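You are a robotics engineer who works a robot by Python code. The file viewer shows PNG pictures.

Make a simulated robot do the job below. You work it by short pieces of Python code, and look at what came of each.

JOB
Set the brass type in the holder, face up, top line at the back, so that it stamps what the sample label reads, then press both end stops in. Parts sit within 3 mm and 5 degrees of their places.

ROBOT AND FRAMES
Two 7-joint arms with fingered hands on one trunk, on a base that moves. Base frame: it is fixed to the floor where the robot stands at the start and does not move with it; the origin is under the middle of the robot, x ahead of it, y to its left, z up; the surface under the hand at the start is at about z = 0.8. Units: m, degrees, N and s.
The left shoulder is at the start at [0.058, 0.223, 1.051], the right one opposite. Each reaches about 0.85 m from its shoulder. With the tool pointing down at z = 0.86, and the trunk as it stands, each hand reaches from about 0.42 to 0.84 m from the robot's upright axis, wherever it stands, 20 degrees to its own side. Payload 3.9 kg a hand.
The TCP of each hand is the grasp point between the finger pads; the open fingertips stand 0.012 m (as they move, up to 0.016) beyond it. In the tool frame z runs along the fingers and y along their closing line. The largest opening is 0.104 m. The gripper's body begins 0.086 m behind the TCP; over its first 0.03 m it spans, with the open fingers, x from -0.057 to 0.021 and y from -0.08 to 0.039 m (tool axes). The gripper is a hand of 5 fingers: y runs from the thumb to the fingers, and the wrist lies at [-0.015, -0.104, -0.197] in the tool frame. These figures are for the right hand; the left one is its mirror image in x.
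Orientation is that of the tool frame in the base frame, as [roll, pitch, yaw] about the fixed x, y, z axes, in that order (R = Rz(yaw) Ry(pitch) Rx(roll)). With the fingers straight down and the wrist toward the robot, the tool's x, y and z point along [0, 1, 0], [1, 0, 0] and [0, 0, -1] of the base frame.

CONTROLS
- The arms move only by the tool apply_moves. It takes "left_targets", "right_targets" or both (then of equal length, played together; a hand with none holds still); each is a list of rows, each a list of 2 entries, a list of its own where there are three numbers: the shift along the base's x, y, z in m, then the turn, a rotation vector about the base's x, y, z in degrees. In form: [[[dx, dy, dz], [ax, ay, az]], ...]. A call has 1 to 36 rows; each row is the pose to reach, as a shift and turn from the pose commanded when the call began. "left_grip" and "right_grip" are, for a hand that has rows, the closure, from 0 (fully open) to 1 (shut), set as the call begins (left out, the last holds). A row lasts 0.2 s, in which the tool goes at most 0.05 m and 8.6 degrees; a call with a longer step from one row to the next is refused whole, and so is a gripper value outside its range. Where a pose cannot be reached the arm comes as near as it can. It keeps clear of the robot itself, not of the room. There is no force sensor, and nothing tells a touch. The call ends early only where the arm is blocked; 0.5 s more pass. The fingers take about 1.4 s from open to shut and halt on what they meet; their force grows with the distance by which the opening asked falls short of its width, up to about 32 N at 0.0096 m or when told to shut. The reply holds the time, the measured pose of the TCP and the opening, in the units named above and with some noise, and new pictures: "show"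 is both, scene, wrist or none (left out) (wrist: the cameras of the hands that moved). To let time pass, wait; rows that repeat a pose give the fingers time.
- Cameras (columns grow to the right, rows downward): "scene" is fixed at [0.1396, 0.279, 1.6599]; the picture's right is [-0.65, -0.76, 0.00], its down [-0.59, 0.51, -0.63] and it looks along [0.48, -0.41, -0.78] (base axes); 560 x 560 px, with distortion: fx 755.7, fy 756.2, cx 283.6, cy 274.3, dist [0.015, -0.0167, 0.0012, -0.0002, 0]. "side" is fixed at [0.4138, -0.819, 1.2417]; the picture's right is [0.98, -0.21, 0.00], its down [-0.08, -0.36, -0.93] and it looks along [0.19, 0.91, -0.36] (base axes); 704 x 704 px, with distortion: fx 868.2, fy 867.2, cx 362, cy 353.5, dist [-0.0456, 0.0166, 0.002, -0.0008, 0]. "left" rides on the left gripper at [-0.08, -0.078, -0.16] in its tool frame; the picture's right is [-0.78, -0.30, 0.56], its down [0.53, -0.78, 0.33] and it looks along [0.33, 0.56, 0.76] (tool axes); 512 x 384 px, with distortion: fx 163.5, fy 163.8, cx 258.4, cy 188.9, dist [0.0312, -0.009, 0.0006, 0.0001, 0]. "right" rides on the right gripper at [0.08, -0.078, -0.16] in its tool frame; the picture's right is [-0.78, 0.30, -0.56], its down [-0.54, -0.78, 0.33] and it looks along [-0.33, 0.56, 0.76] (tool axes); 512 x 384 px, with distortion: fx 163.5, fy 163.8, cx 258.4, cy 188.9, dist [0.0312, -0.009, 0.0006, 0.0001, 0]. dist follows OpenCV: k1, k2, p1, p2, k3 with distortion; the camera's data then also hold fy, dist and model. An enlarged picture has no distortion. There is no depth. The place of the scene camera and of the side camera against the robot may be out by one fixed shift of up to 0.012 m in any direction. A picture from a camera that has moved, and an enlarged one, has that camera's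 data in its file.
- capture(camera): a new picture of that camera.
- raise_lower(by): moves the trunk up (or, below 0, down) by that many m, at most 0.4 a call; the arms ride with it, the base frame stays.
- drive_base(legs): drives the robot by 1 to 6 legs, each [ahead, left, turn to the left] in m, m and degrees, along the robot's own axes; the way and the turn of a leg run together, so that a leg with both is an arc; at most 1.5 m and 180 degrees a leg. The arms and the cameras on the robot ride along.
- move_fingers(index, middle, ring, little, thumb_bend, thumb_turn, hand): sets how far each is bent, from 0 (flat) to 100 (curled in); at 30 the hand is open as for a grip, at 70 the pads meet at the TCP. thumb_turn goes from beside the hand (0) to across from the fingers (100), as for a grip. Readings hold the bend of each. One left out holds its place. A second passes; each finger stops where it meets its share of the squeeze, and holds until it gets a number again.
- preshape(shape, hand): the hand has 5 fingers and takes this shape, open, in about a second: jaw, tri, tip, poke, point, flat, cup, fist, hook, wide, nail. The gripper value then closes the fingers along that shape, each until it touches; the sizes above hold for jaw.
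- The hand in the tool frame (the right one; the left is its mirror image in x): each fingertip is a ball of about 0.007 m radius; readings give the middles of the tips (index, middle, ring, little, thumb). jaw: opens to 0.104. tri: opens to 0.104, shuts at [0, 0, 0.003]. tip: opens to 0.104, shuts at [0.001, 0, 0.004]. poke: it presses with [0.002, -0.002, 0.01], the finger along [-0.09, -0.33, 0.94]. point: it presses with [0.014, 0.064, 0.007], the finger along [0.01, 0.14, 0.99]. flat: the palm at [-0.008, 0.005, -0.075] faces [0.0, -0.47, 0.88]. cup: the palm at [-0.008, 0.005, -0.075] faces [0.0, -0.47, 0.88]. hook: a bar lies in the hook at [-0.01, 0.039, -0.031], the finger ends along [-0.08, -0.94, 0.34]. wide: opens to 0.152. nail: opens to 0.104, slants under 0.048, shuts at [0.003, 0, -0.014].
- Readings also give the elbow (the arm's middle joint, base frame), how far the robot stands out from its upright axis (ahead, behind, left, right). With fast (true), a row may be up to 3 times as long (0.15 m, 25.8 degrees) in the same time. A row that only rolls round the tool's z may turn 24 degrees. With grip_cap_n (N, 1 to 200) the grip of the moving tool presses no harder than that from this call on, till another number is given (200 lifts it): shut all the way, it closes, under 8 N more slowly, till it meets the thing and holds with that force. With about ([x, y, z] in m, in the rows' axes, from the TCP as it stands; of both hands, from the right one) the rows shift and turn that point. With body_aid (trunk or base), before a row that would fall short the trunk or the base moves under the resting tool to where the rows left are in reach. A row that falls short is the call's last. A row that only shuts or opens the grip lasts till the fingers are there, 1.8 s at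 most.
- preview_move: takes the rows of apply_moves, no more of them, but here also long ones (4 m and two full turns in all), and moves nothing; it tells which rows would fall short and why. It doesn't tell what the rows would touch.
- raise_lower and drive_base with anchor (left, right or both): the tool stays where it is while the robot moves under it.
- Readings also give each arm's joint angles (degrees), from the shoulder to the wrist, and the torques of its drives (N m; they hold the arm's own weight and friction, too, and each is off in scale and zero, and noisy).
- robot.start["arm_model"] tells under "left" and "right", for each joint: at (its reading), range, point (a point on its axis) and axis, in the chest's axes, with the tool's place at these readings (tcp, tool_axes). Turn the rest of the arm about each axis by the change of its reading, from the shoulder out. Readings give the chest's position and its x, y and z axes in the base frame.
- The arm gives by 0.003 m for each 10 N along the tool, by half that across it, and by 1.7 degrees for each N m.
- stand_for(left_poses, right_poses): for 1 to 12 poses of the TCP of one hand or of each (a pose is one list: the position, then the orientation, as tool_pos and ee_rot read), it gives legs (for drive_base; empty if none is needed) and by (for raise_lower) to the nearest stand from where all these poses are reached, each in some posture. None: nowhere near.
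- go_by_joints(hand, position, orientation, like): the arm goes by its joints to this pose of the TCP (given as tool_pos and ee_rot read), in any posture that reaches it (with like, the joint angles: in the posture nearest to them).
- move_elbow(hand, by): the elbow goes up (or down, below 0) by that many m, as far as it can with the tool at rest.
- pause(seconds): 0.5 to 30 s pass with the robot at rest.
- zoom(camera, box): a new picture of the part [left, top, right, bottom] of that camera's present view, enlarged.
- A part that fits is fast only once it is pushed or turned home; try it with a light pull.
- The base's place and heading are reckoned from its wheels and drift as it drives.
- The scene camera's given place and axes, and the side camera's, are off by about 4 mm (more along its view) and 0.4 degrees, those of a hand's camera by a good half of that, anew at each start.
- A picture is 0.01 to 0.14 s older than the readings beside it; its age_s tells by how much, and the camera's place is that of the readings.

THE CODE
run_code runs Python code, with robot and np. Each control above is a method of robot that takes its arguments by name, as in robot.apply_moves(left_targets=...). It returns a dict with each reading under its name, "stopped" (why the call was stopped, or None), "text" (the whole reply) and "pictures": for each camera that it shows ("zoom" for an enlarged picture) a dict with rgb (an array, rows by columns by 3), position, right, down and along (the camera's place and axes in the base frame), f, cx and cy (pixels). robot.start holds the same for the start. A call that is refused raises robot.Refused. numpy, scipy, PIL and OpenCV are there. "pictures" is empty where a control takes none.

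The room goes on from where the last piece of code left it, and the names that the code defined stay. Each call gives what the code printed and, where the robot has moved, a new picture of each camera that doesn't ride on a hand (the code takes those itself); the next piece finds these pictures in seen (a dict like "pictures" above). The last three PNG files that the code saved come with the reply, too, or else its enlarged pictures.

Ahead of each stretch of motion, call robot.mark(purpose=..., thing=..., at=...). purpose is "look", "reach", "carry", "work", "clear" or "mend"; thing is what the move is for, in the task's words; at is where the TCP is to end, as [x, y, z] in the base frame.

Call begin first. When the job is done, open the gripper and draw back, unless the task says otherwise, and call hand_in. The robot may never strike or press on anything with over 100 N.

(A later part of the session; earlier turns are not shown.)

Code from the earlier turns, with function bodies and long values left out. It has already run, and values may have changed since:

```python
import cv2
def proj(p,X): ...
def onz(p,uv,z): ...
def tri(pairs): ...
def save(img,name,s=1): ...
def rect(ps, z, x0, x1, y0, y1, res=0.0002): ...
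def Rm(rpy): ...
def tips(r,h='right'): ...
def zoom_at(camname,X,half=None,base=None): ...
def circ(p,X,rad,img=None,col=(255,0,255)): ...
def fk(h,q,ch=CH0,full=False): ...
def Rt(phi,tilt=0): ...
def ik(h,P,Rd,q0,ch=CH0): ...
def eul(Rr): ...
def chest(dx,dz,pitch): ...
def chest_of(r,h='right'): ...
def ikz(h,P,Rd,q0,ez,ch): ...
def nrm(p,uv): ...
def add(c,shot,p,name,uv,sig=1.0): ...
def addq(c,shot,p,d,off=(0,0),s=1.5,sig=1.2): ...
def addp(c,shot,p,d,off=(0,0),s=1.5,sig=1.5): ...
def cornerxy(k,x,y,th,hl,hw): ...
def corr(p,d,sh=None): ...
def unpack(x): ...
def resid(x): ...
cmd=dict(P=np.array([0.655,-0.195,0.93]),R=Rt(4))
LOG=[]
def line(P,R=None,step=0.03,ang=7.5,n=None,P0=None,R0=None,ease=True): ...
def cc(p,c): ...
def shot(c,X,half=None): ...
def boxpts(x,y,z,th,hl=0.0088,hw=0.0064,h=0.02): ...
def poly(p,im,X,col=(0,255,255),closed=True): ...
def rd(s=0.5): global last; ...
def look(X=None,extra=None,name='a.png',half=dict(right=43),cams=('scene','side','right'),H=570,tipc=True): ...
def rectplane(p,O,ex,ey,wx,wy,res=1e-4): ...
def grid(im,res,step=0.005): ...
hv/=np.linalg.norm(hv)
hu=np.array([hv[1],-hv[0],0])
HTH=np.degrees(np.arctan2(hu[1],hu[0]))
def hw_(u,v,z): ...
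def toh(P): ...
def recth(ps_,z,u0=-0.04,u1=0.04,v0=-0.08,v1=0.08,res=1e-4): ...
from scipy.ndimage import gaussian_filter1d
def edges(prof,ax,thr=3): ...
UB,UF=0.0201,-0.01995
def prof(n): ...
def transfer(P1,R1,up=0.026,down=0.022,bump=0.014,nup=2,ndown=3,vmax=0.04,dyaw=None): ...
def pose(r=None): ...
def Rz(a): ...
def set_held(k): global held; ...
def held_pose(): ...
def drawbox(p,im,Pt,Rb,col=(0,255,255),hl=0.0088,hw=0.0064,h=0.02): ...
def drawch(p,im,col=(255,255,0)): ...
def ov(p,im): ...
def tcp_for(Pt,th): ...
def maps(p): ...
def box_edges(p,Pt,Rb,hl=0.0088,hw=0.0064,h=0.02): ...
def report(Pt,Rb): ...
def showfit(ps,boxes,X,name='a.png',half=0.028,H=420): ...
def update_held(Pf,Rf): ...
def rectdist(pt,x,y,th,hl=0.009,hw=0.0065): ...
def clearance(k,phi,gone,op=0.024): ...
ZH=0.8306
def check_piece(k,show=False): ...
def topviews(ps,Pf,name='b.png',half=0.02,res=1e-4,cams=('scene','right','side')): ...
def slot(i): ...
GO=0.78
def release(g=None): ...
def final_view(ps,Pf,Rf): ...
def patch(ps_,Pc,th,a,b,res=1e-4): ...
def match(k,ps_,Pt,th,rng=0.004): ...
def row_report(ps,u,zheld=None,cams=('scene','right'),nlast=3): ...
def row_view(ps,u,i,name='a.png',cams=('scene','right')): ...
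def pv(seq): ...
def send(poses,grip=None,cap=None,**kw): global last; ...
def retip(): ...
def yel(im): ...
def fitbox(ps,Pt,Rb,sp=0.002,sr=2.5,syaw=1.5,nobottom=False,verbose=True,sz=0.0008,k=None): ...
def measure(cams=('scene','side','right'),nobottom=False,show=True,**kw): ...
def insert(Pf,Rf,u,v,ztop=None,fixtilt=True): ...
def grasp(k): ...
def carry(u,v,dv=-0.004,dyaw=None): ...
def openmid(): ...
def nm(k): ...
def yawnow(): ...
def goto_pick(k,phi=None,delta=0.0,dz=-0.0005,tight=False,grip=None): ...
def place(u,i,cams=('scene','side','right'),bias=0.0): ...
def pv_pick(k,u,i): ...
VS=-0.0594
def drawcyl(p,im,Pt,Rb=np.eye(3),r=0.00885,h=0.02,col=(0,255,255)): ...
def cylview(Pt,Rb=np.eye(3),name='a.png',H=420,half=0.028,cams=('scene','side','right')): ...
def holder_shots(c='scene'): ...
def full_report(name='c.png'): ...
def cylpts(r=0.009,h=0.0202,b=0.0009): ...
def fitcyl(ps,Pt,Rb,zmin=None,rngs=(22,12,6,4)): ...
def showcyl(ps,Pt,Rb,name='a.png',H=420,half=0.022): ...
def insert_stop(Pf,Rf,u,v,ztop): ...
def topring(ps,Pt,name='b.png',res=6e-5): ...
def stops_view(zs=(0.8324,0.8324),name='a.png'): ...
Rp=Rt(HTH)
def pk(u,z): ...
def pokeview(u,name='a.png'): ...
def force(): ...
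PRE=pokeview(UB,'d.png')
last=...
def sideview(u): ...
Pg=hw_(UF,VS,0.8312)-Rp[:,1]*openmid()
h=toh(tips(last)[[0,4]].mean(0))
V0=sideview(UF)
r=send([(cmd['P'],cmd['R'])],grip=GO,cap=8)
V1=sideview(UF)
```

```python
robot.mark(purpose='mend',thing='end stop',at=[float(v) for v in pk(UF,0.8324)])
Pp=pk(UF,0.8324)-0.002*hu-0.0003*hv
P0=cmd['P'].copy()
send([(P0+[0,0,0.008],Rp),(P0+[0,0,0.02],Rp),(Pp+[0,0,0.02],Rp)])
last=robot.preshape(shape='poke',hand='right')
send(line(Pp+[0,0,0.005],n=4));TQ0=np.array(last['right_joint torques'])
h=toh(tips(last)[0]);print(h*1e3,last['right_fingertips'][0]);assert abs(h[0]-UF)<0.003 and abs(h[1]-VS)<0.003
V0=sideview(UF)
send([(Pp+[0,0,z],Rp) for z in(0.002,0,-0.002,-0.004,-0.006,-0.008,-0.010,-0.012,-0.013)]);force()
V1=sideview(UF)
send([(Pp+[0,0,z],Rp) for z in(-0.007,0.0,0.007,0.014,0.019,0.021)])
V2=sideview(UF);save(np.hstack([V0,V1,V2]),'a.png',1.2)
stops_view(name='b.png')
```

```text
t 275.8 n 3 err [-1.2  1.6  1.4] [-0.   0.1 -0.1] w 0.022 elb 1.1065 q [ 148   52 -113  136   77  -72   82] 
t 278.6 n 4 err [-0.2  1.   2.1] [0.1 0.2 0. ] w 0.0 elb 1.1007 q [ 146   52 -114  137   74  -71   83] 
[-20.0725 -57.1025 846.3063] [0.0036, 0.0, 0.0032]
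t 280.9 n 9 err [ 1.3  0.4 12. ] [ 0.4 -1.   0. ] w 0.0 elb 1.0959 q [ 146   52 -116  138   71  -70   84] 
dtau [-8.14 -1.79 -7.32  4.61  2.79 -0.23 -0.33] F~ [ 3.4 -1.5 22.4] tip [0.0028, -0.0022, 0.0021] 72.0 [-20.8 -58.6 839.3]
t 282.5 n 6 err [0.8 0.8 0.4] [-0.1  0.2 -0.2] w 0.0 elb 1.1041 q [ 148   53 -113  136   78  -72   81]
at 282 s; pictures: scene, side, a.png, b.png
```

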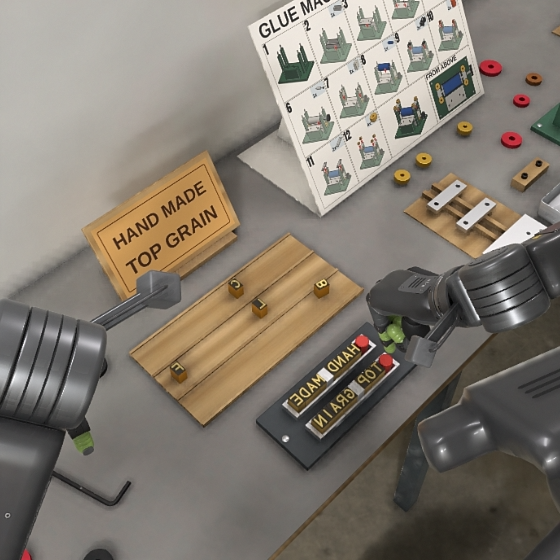

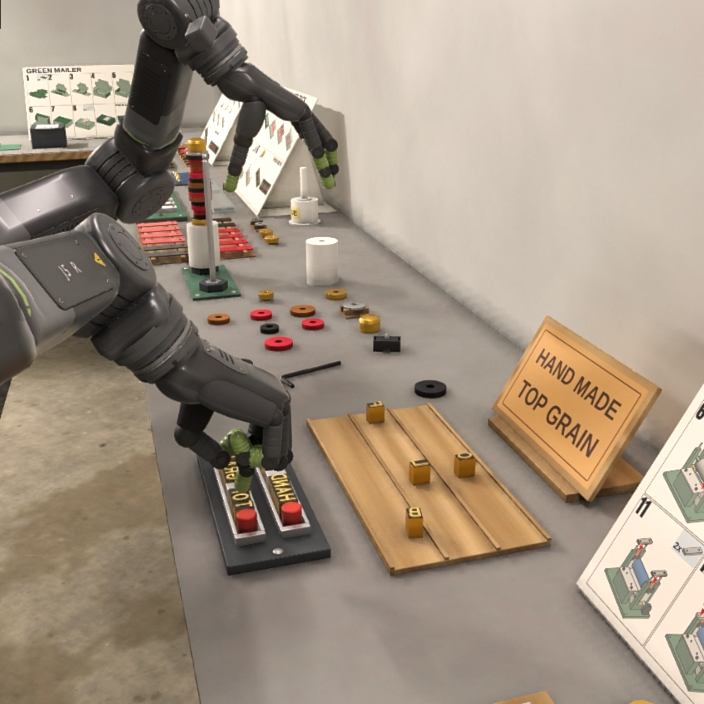

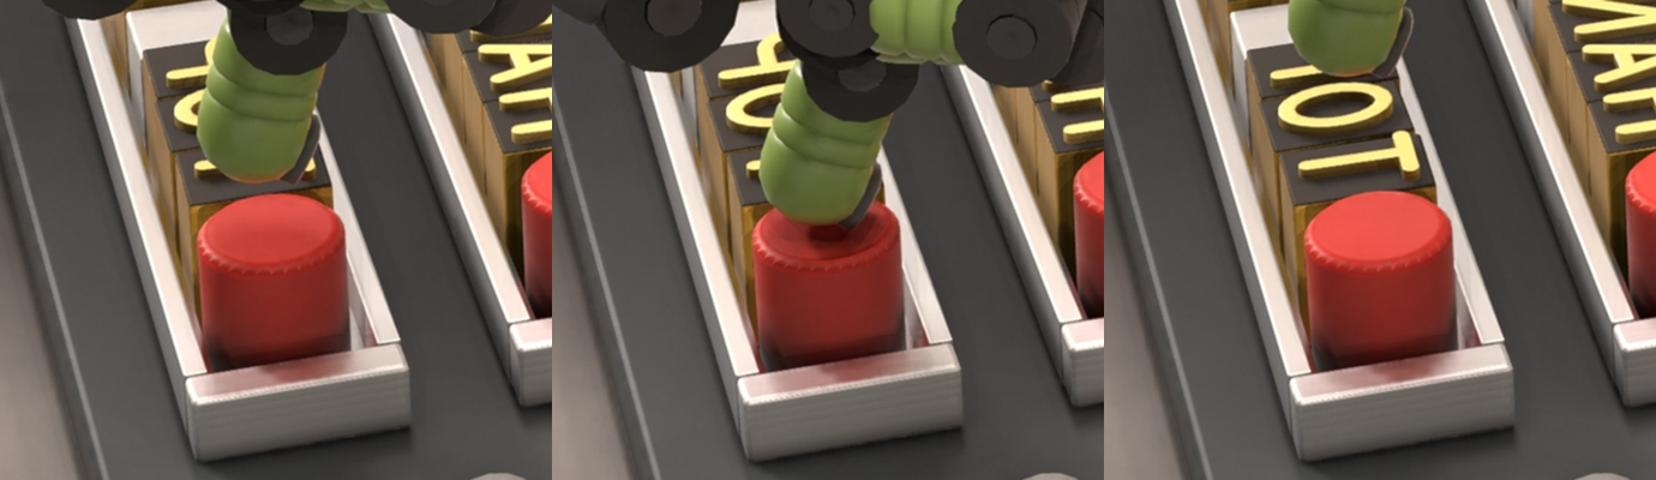

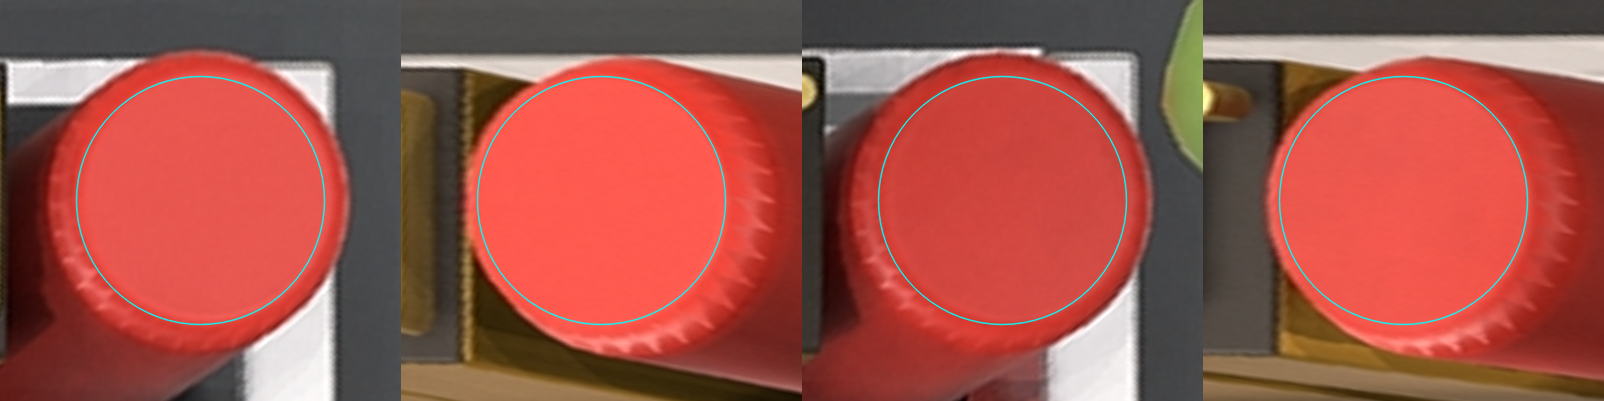

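```python
now=shot('side',hw_(UB,VS,0.8354))
def edge_x(p,z):
    X=hw_(UB,VS,z);uv=proj(p,X)[0];f=p['rgb'].astype(float);red=np.clip(((f[...,0]-np.maximum(f[...,1],f[...,2]))/(f[...,0]+10)-0.12)/0.35,0,1)
    row=red[int(uv[1])-3:int(uv[1])+4].mean(0);g=gaussian_filter1d(row,1,order=1);a=int(uv[0])
    out=[]
    for lo,hi,s in((a-80,a-40,1),(a+40,a+80,-1)):
        w=np.clip(s*g[lo:hi],0,None)**3;out.append(round(float((np.arange(lo,hi)*w).sum()/w.sum()-uv[0]),2))
    return out
for z in(0.830,0.827): print(z,edge_x(PRE['side'],z),edge_x(now,z))
uv=proj(now,hw_(UB,VS,0.828))[0];uv0=proj(PRE['side'],hw_(UB,VS,0.828))[0]
a=cv2.getRectSubPix(PRE['side']['rgb'],(200,200),(float(uv0[0]),float(uv0[1])));b=cv2.getRectSubPix(now['rgb'],(200,200),(float(uv[0]),float(uv[1])))
save(np.hstack([a,b,np.clip(np.abs(a.astype(int)-b)*3,0,255)]),'a.png',2.2)
hs=full_report()
```

```text
0.83 [-63.0, 59.73] [-62.86, 59.91]
0.827 [-62.62, 59.29] [-62.54, 59.44]
E(0.99 +0.3 +0.0 +0) D1(0.99 -0.1 -0.2 +1) A2(0.99 +0.4 -0.1 +1) M(0.98 +0.5 -0.2 +0) D2(0.99 +0.5 +0.3 +1) N1(1.00 -0.1 +0.1 +0) A3(0.99 +0.3 +0.2 +0) H(1.00 -0.1 +0.1 -2)
N2(1.00 -0.1 +0.0 +0) I(1.00 +0.6 +0.2 -1) A1(1.00 +0.5 +0.0 +0) R(0.99 +0.6 -0.1 -2) G(0.99 +0.0 +0.1 +0) P(1.00 +0.4 +0.0 +0) O(1.00 -0.2 -0.2 +1) T(1.00 +0.2 -0.4 -1)
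at 282 s; pictures: a.png, c.png
```

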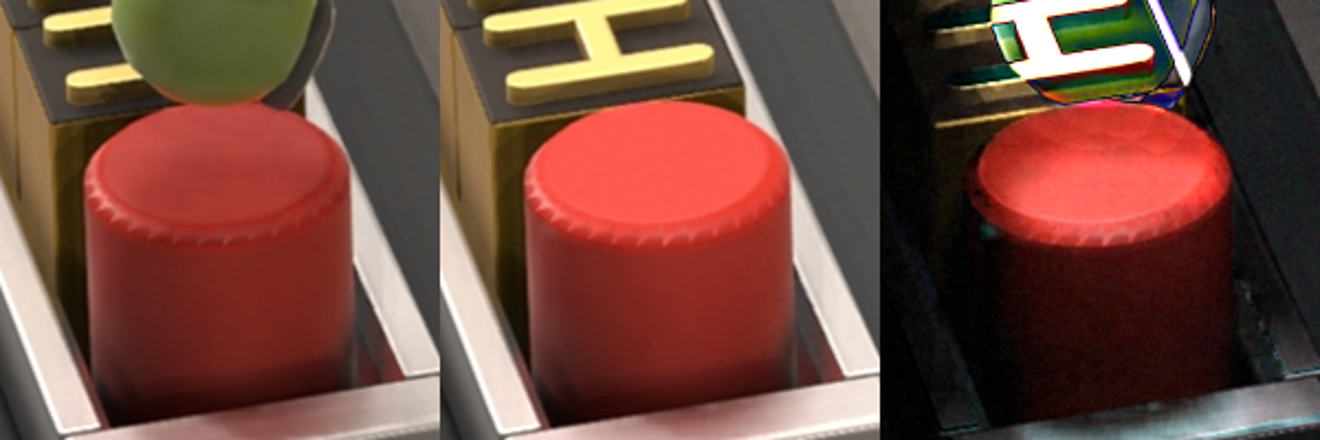

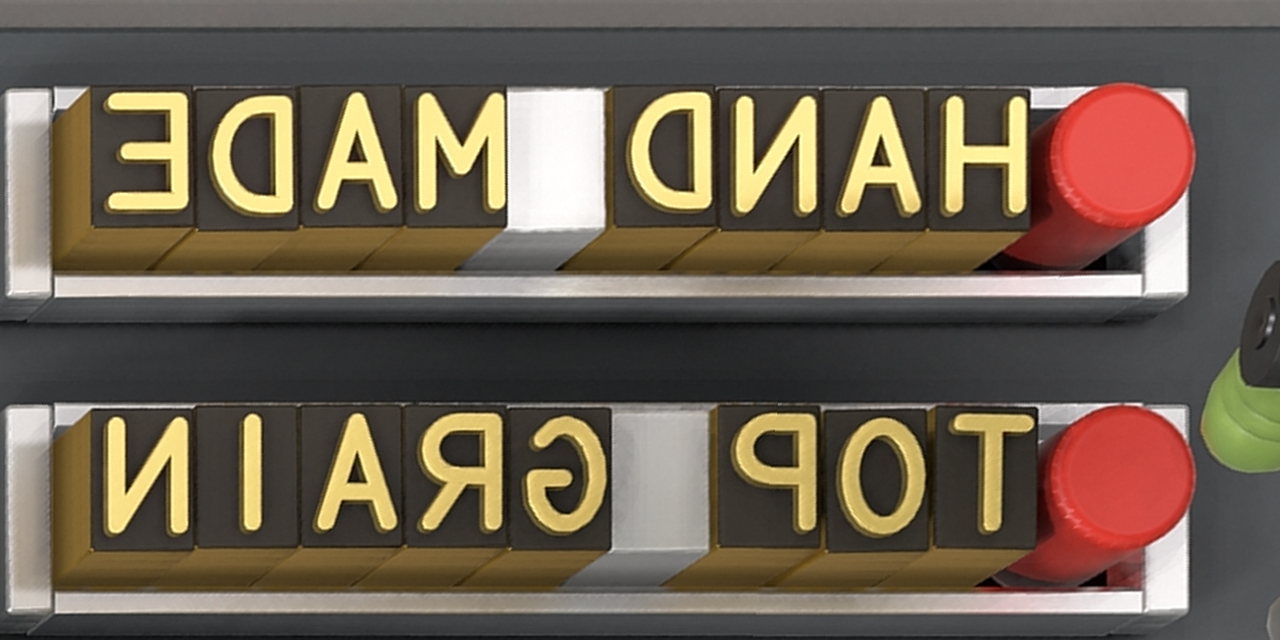

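```python
Pe=np.array([0.50,-0.26,0.97])
assert 'every row' in pv([(cmd['P']+[0,0,0.03],HTH),(Pe,0)])
robot.mark(purpose='clear',thing='holder',at=[float(v) for v in Pe])
P0=cmd['P'].copy();rows=line(Pe,Rt(0),n=8)
send([(np.r_[P[:2],P0[2]+(Pe[2]-P0[2])*np.sin(np.pi/2*(i+1)/8)**1.3],R) for i,(P,R) in enumerate(rows)])
last=robot.preshape(shape='jaw',hand='right');print(last['right_width'],last['right_tool_pos'])
hs=full_report()
save(recth(hs,ZH,res=1.6e-4)[:,::-1],'b.png')
for k in('F','C','L','B'): check_piece(k)
```

```text
every row is in reach
t 284.5 n 8 err [0.9 0.  1.4] [0.1 0.2 0.3] w 0.0 elb 1.0826 q [ 151   64 -102  118   90  -84   54] 
0.094 [0.5009, -0.2599, 0.9712]
E(0.99 +0.3 +0.0 +0) D1(0.99 -0.1 -0.2 +1) A2(0.99 +0.4 -0.1 +1) M(0.98 +0.5 -0.2 +0) D2(0.99 +0.5 +0.3 +1) N1(1.00 -0.1 +0.1 +0) A3(0.99 +0.3 +0.2 -1) H(1.00 -0.1 +0.1 -2)
N2(1.00 -0.1 +0.0 +0) I(1.00 +0.6 +0.2 -1) A1(1.00 +0.5 +0.0 +0) R(0.99 +0.7 -0.1 -2) G(0.99 +0.0 +0.1 +0) P(1.00 +0.4 +0.0 +0) O(1.00 -0.2 -0.2 +1) T(1.00 +0.2 -0.4 -1)
fit d [ 0.  -0.1 -0.2] rot [0.1 0.5 0.7] [72, 46] [] px [-0.3  0.1  0.   0.7]
fit d [-0.1  0.1 -0. ] rot [-0.3  0.2  0.7] [72, 72] [] px [-0.2  0.3  0.1  0.2]
fit d [ 0. -0. -0.] rot [-0.2  0.4  1.6] [72, 72] [] px [-0.3  0.1 -0.   0.2]
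fit d [-0.1  0.2 -0. ] rot [-0.4  0.4 -0.6] [72, 72] [] px [-0.6 -0.2 -0.3  0.3]
at 286 s; pictures: scene, side, c.png, b.png
```

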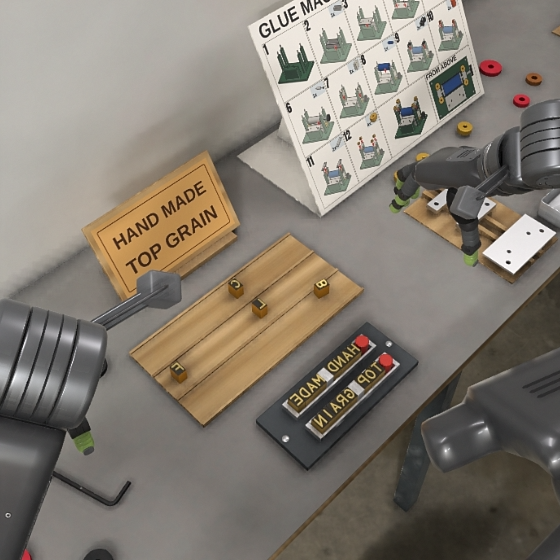

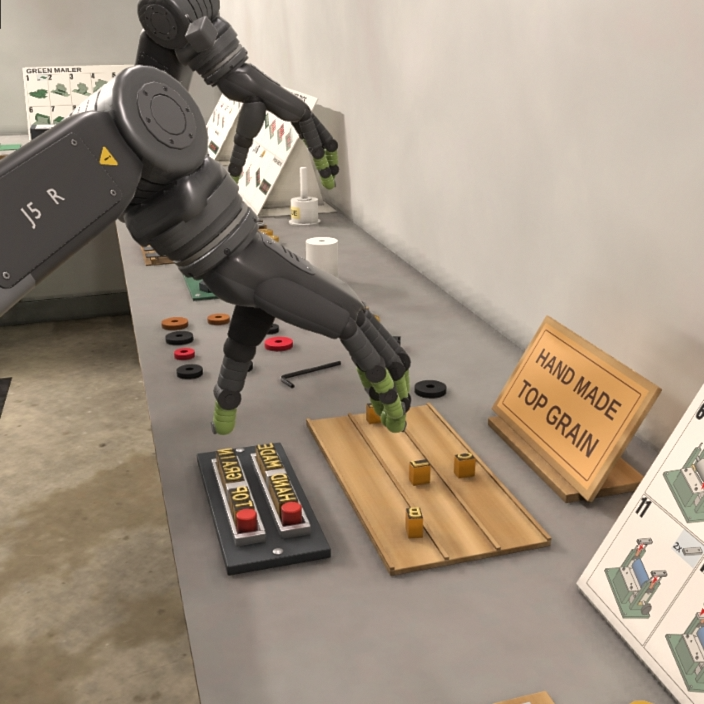

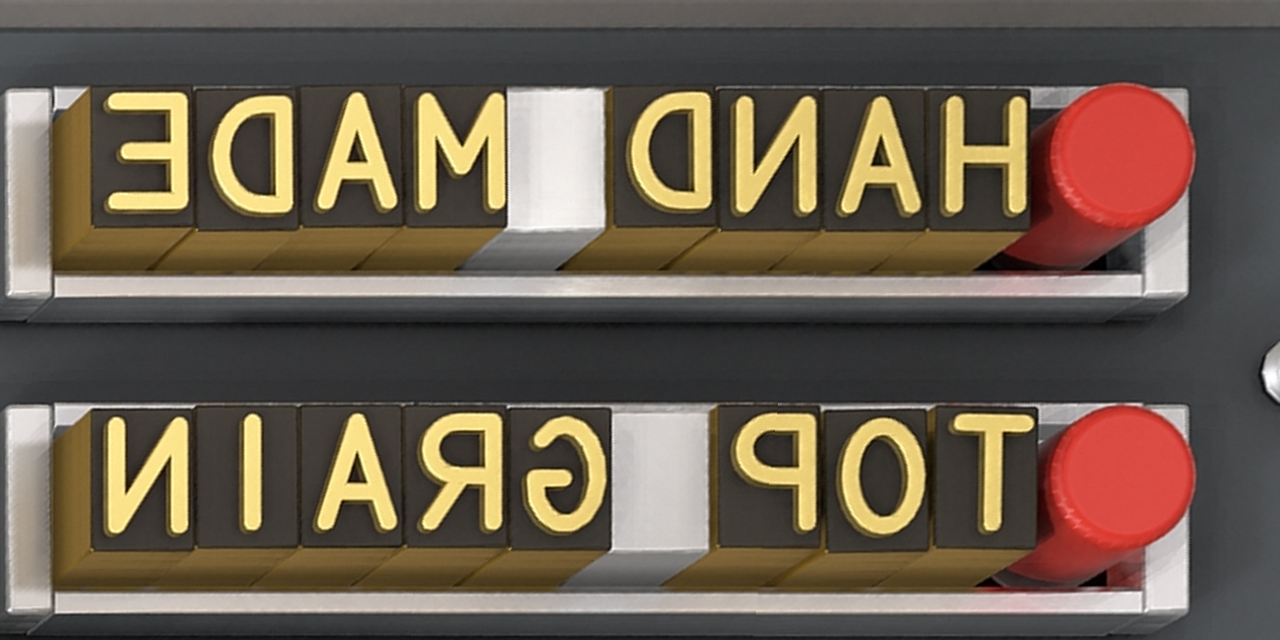

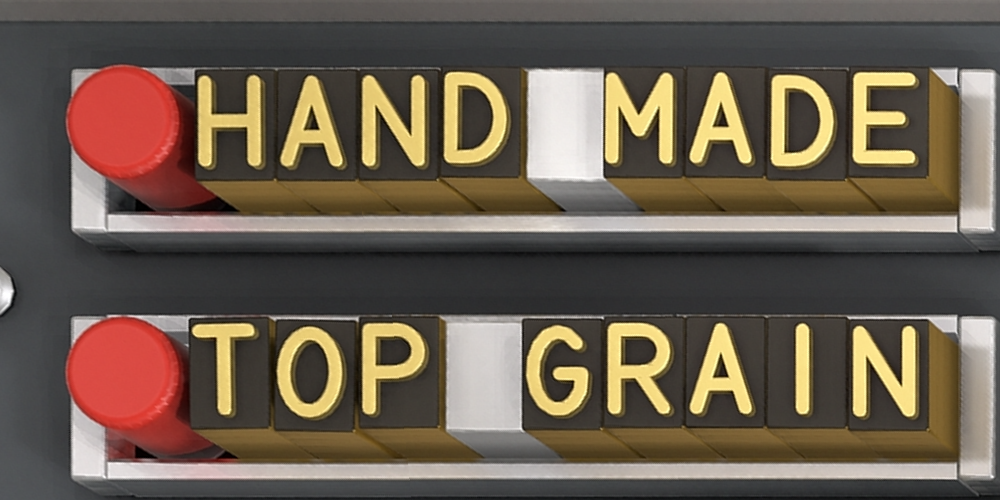

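Request:
hand_in()

```text
Handed in.
```

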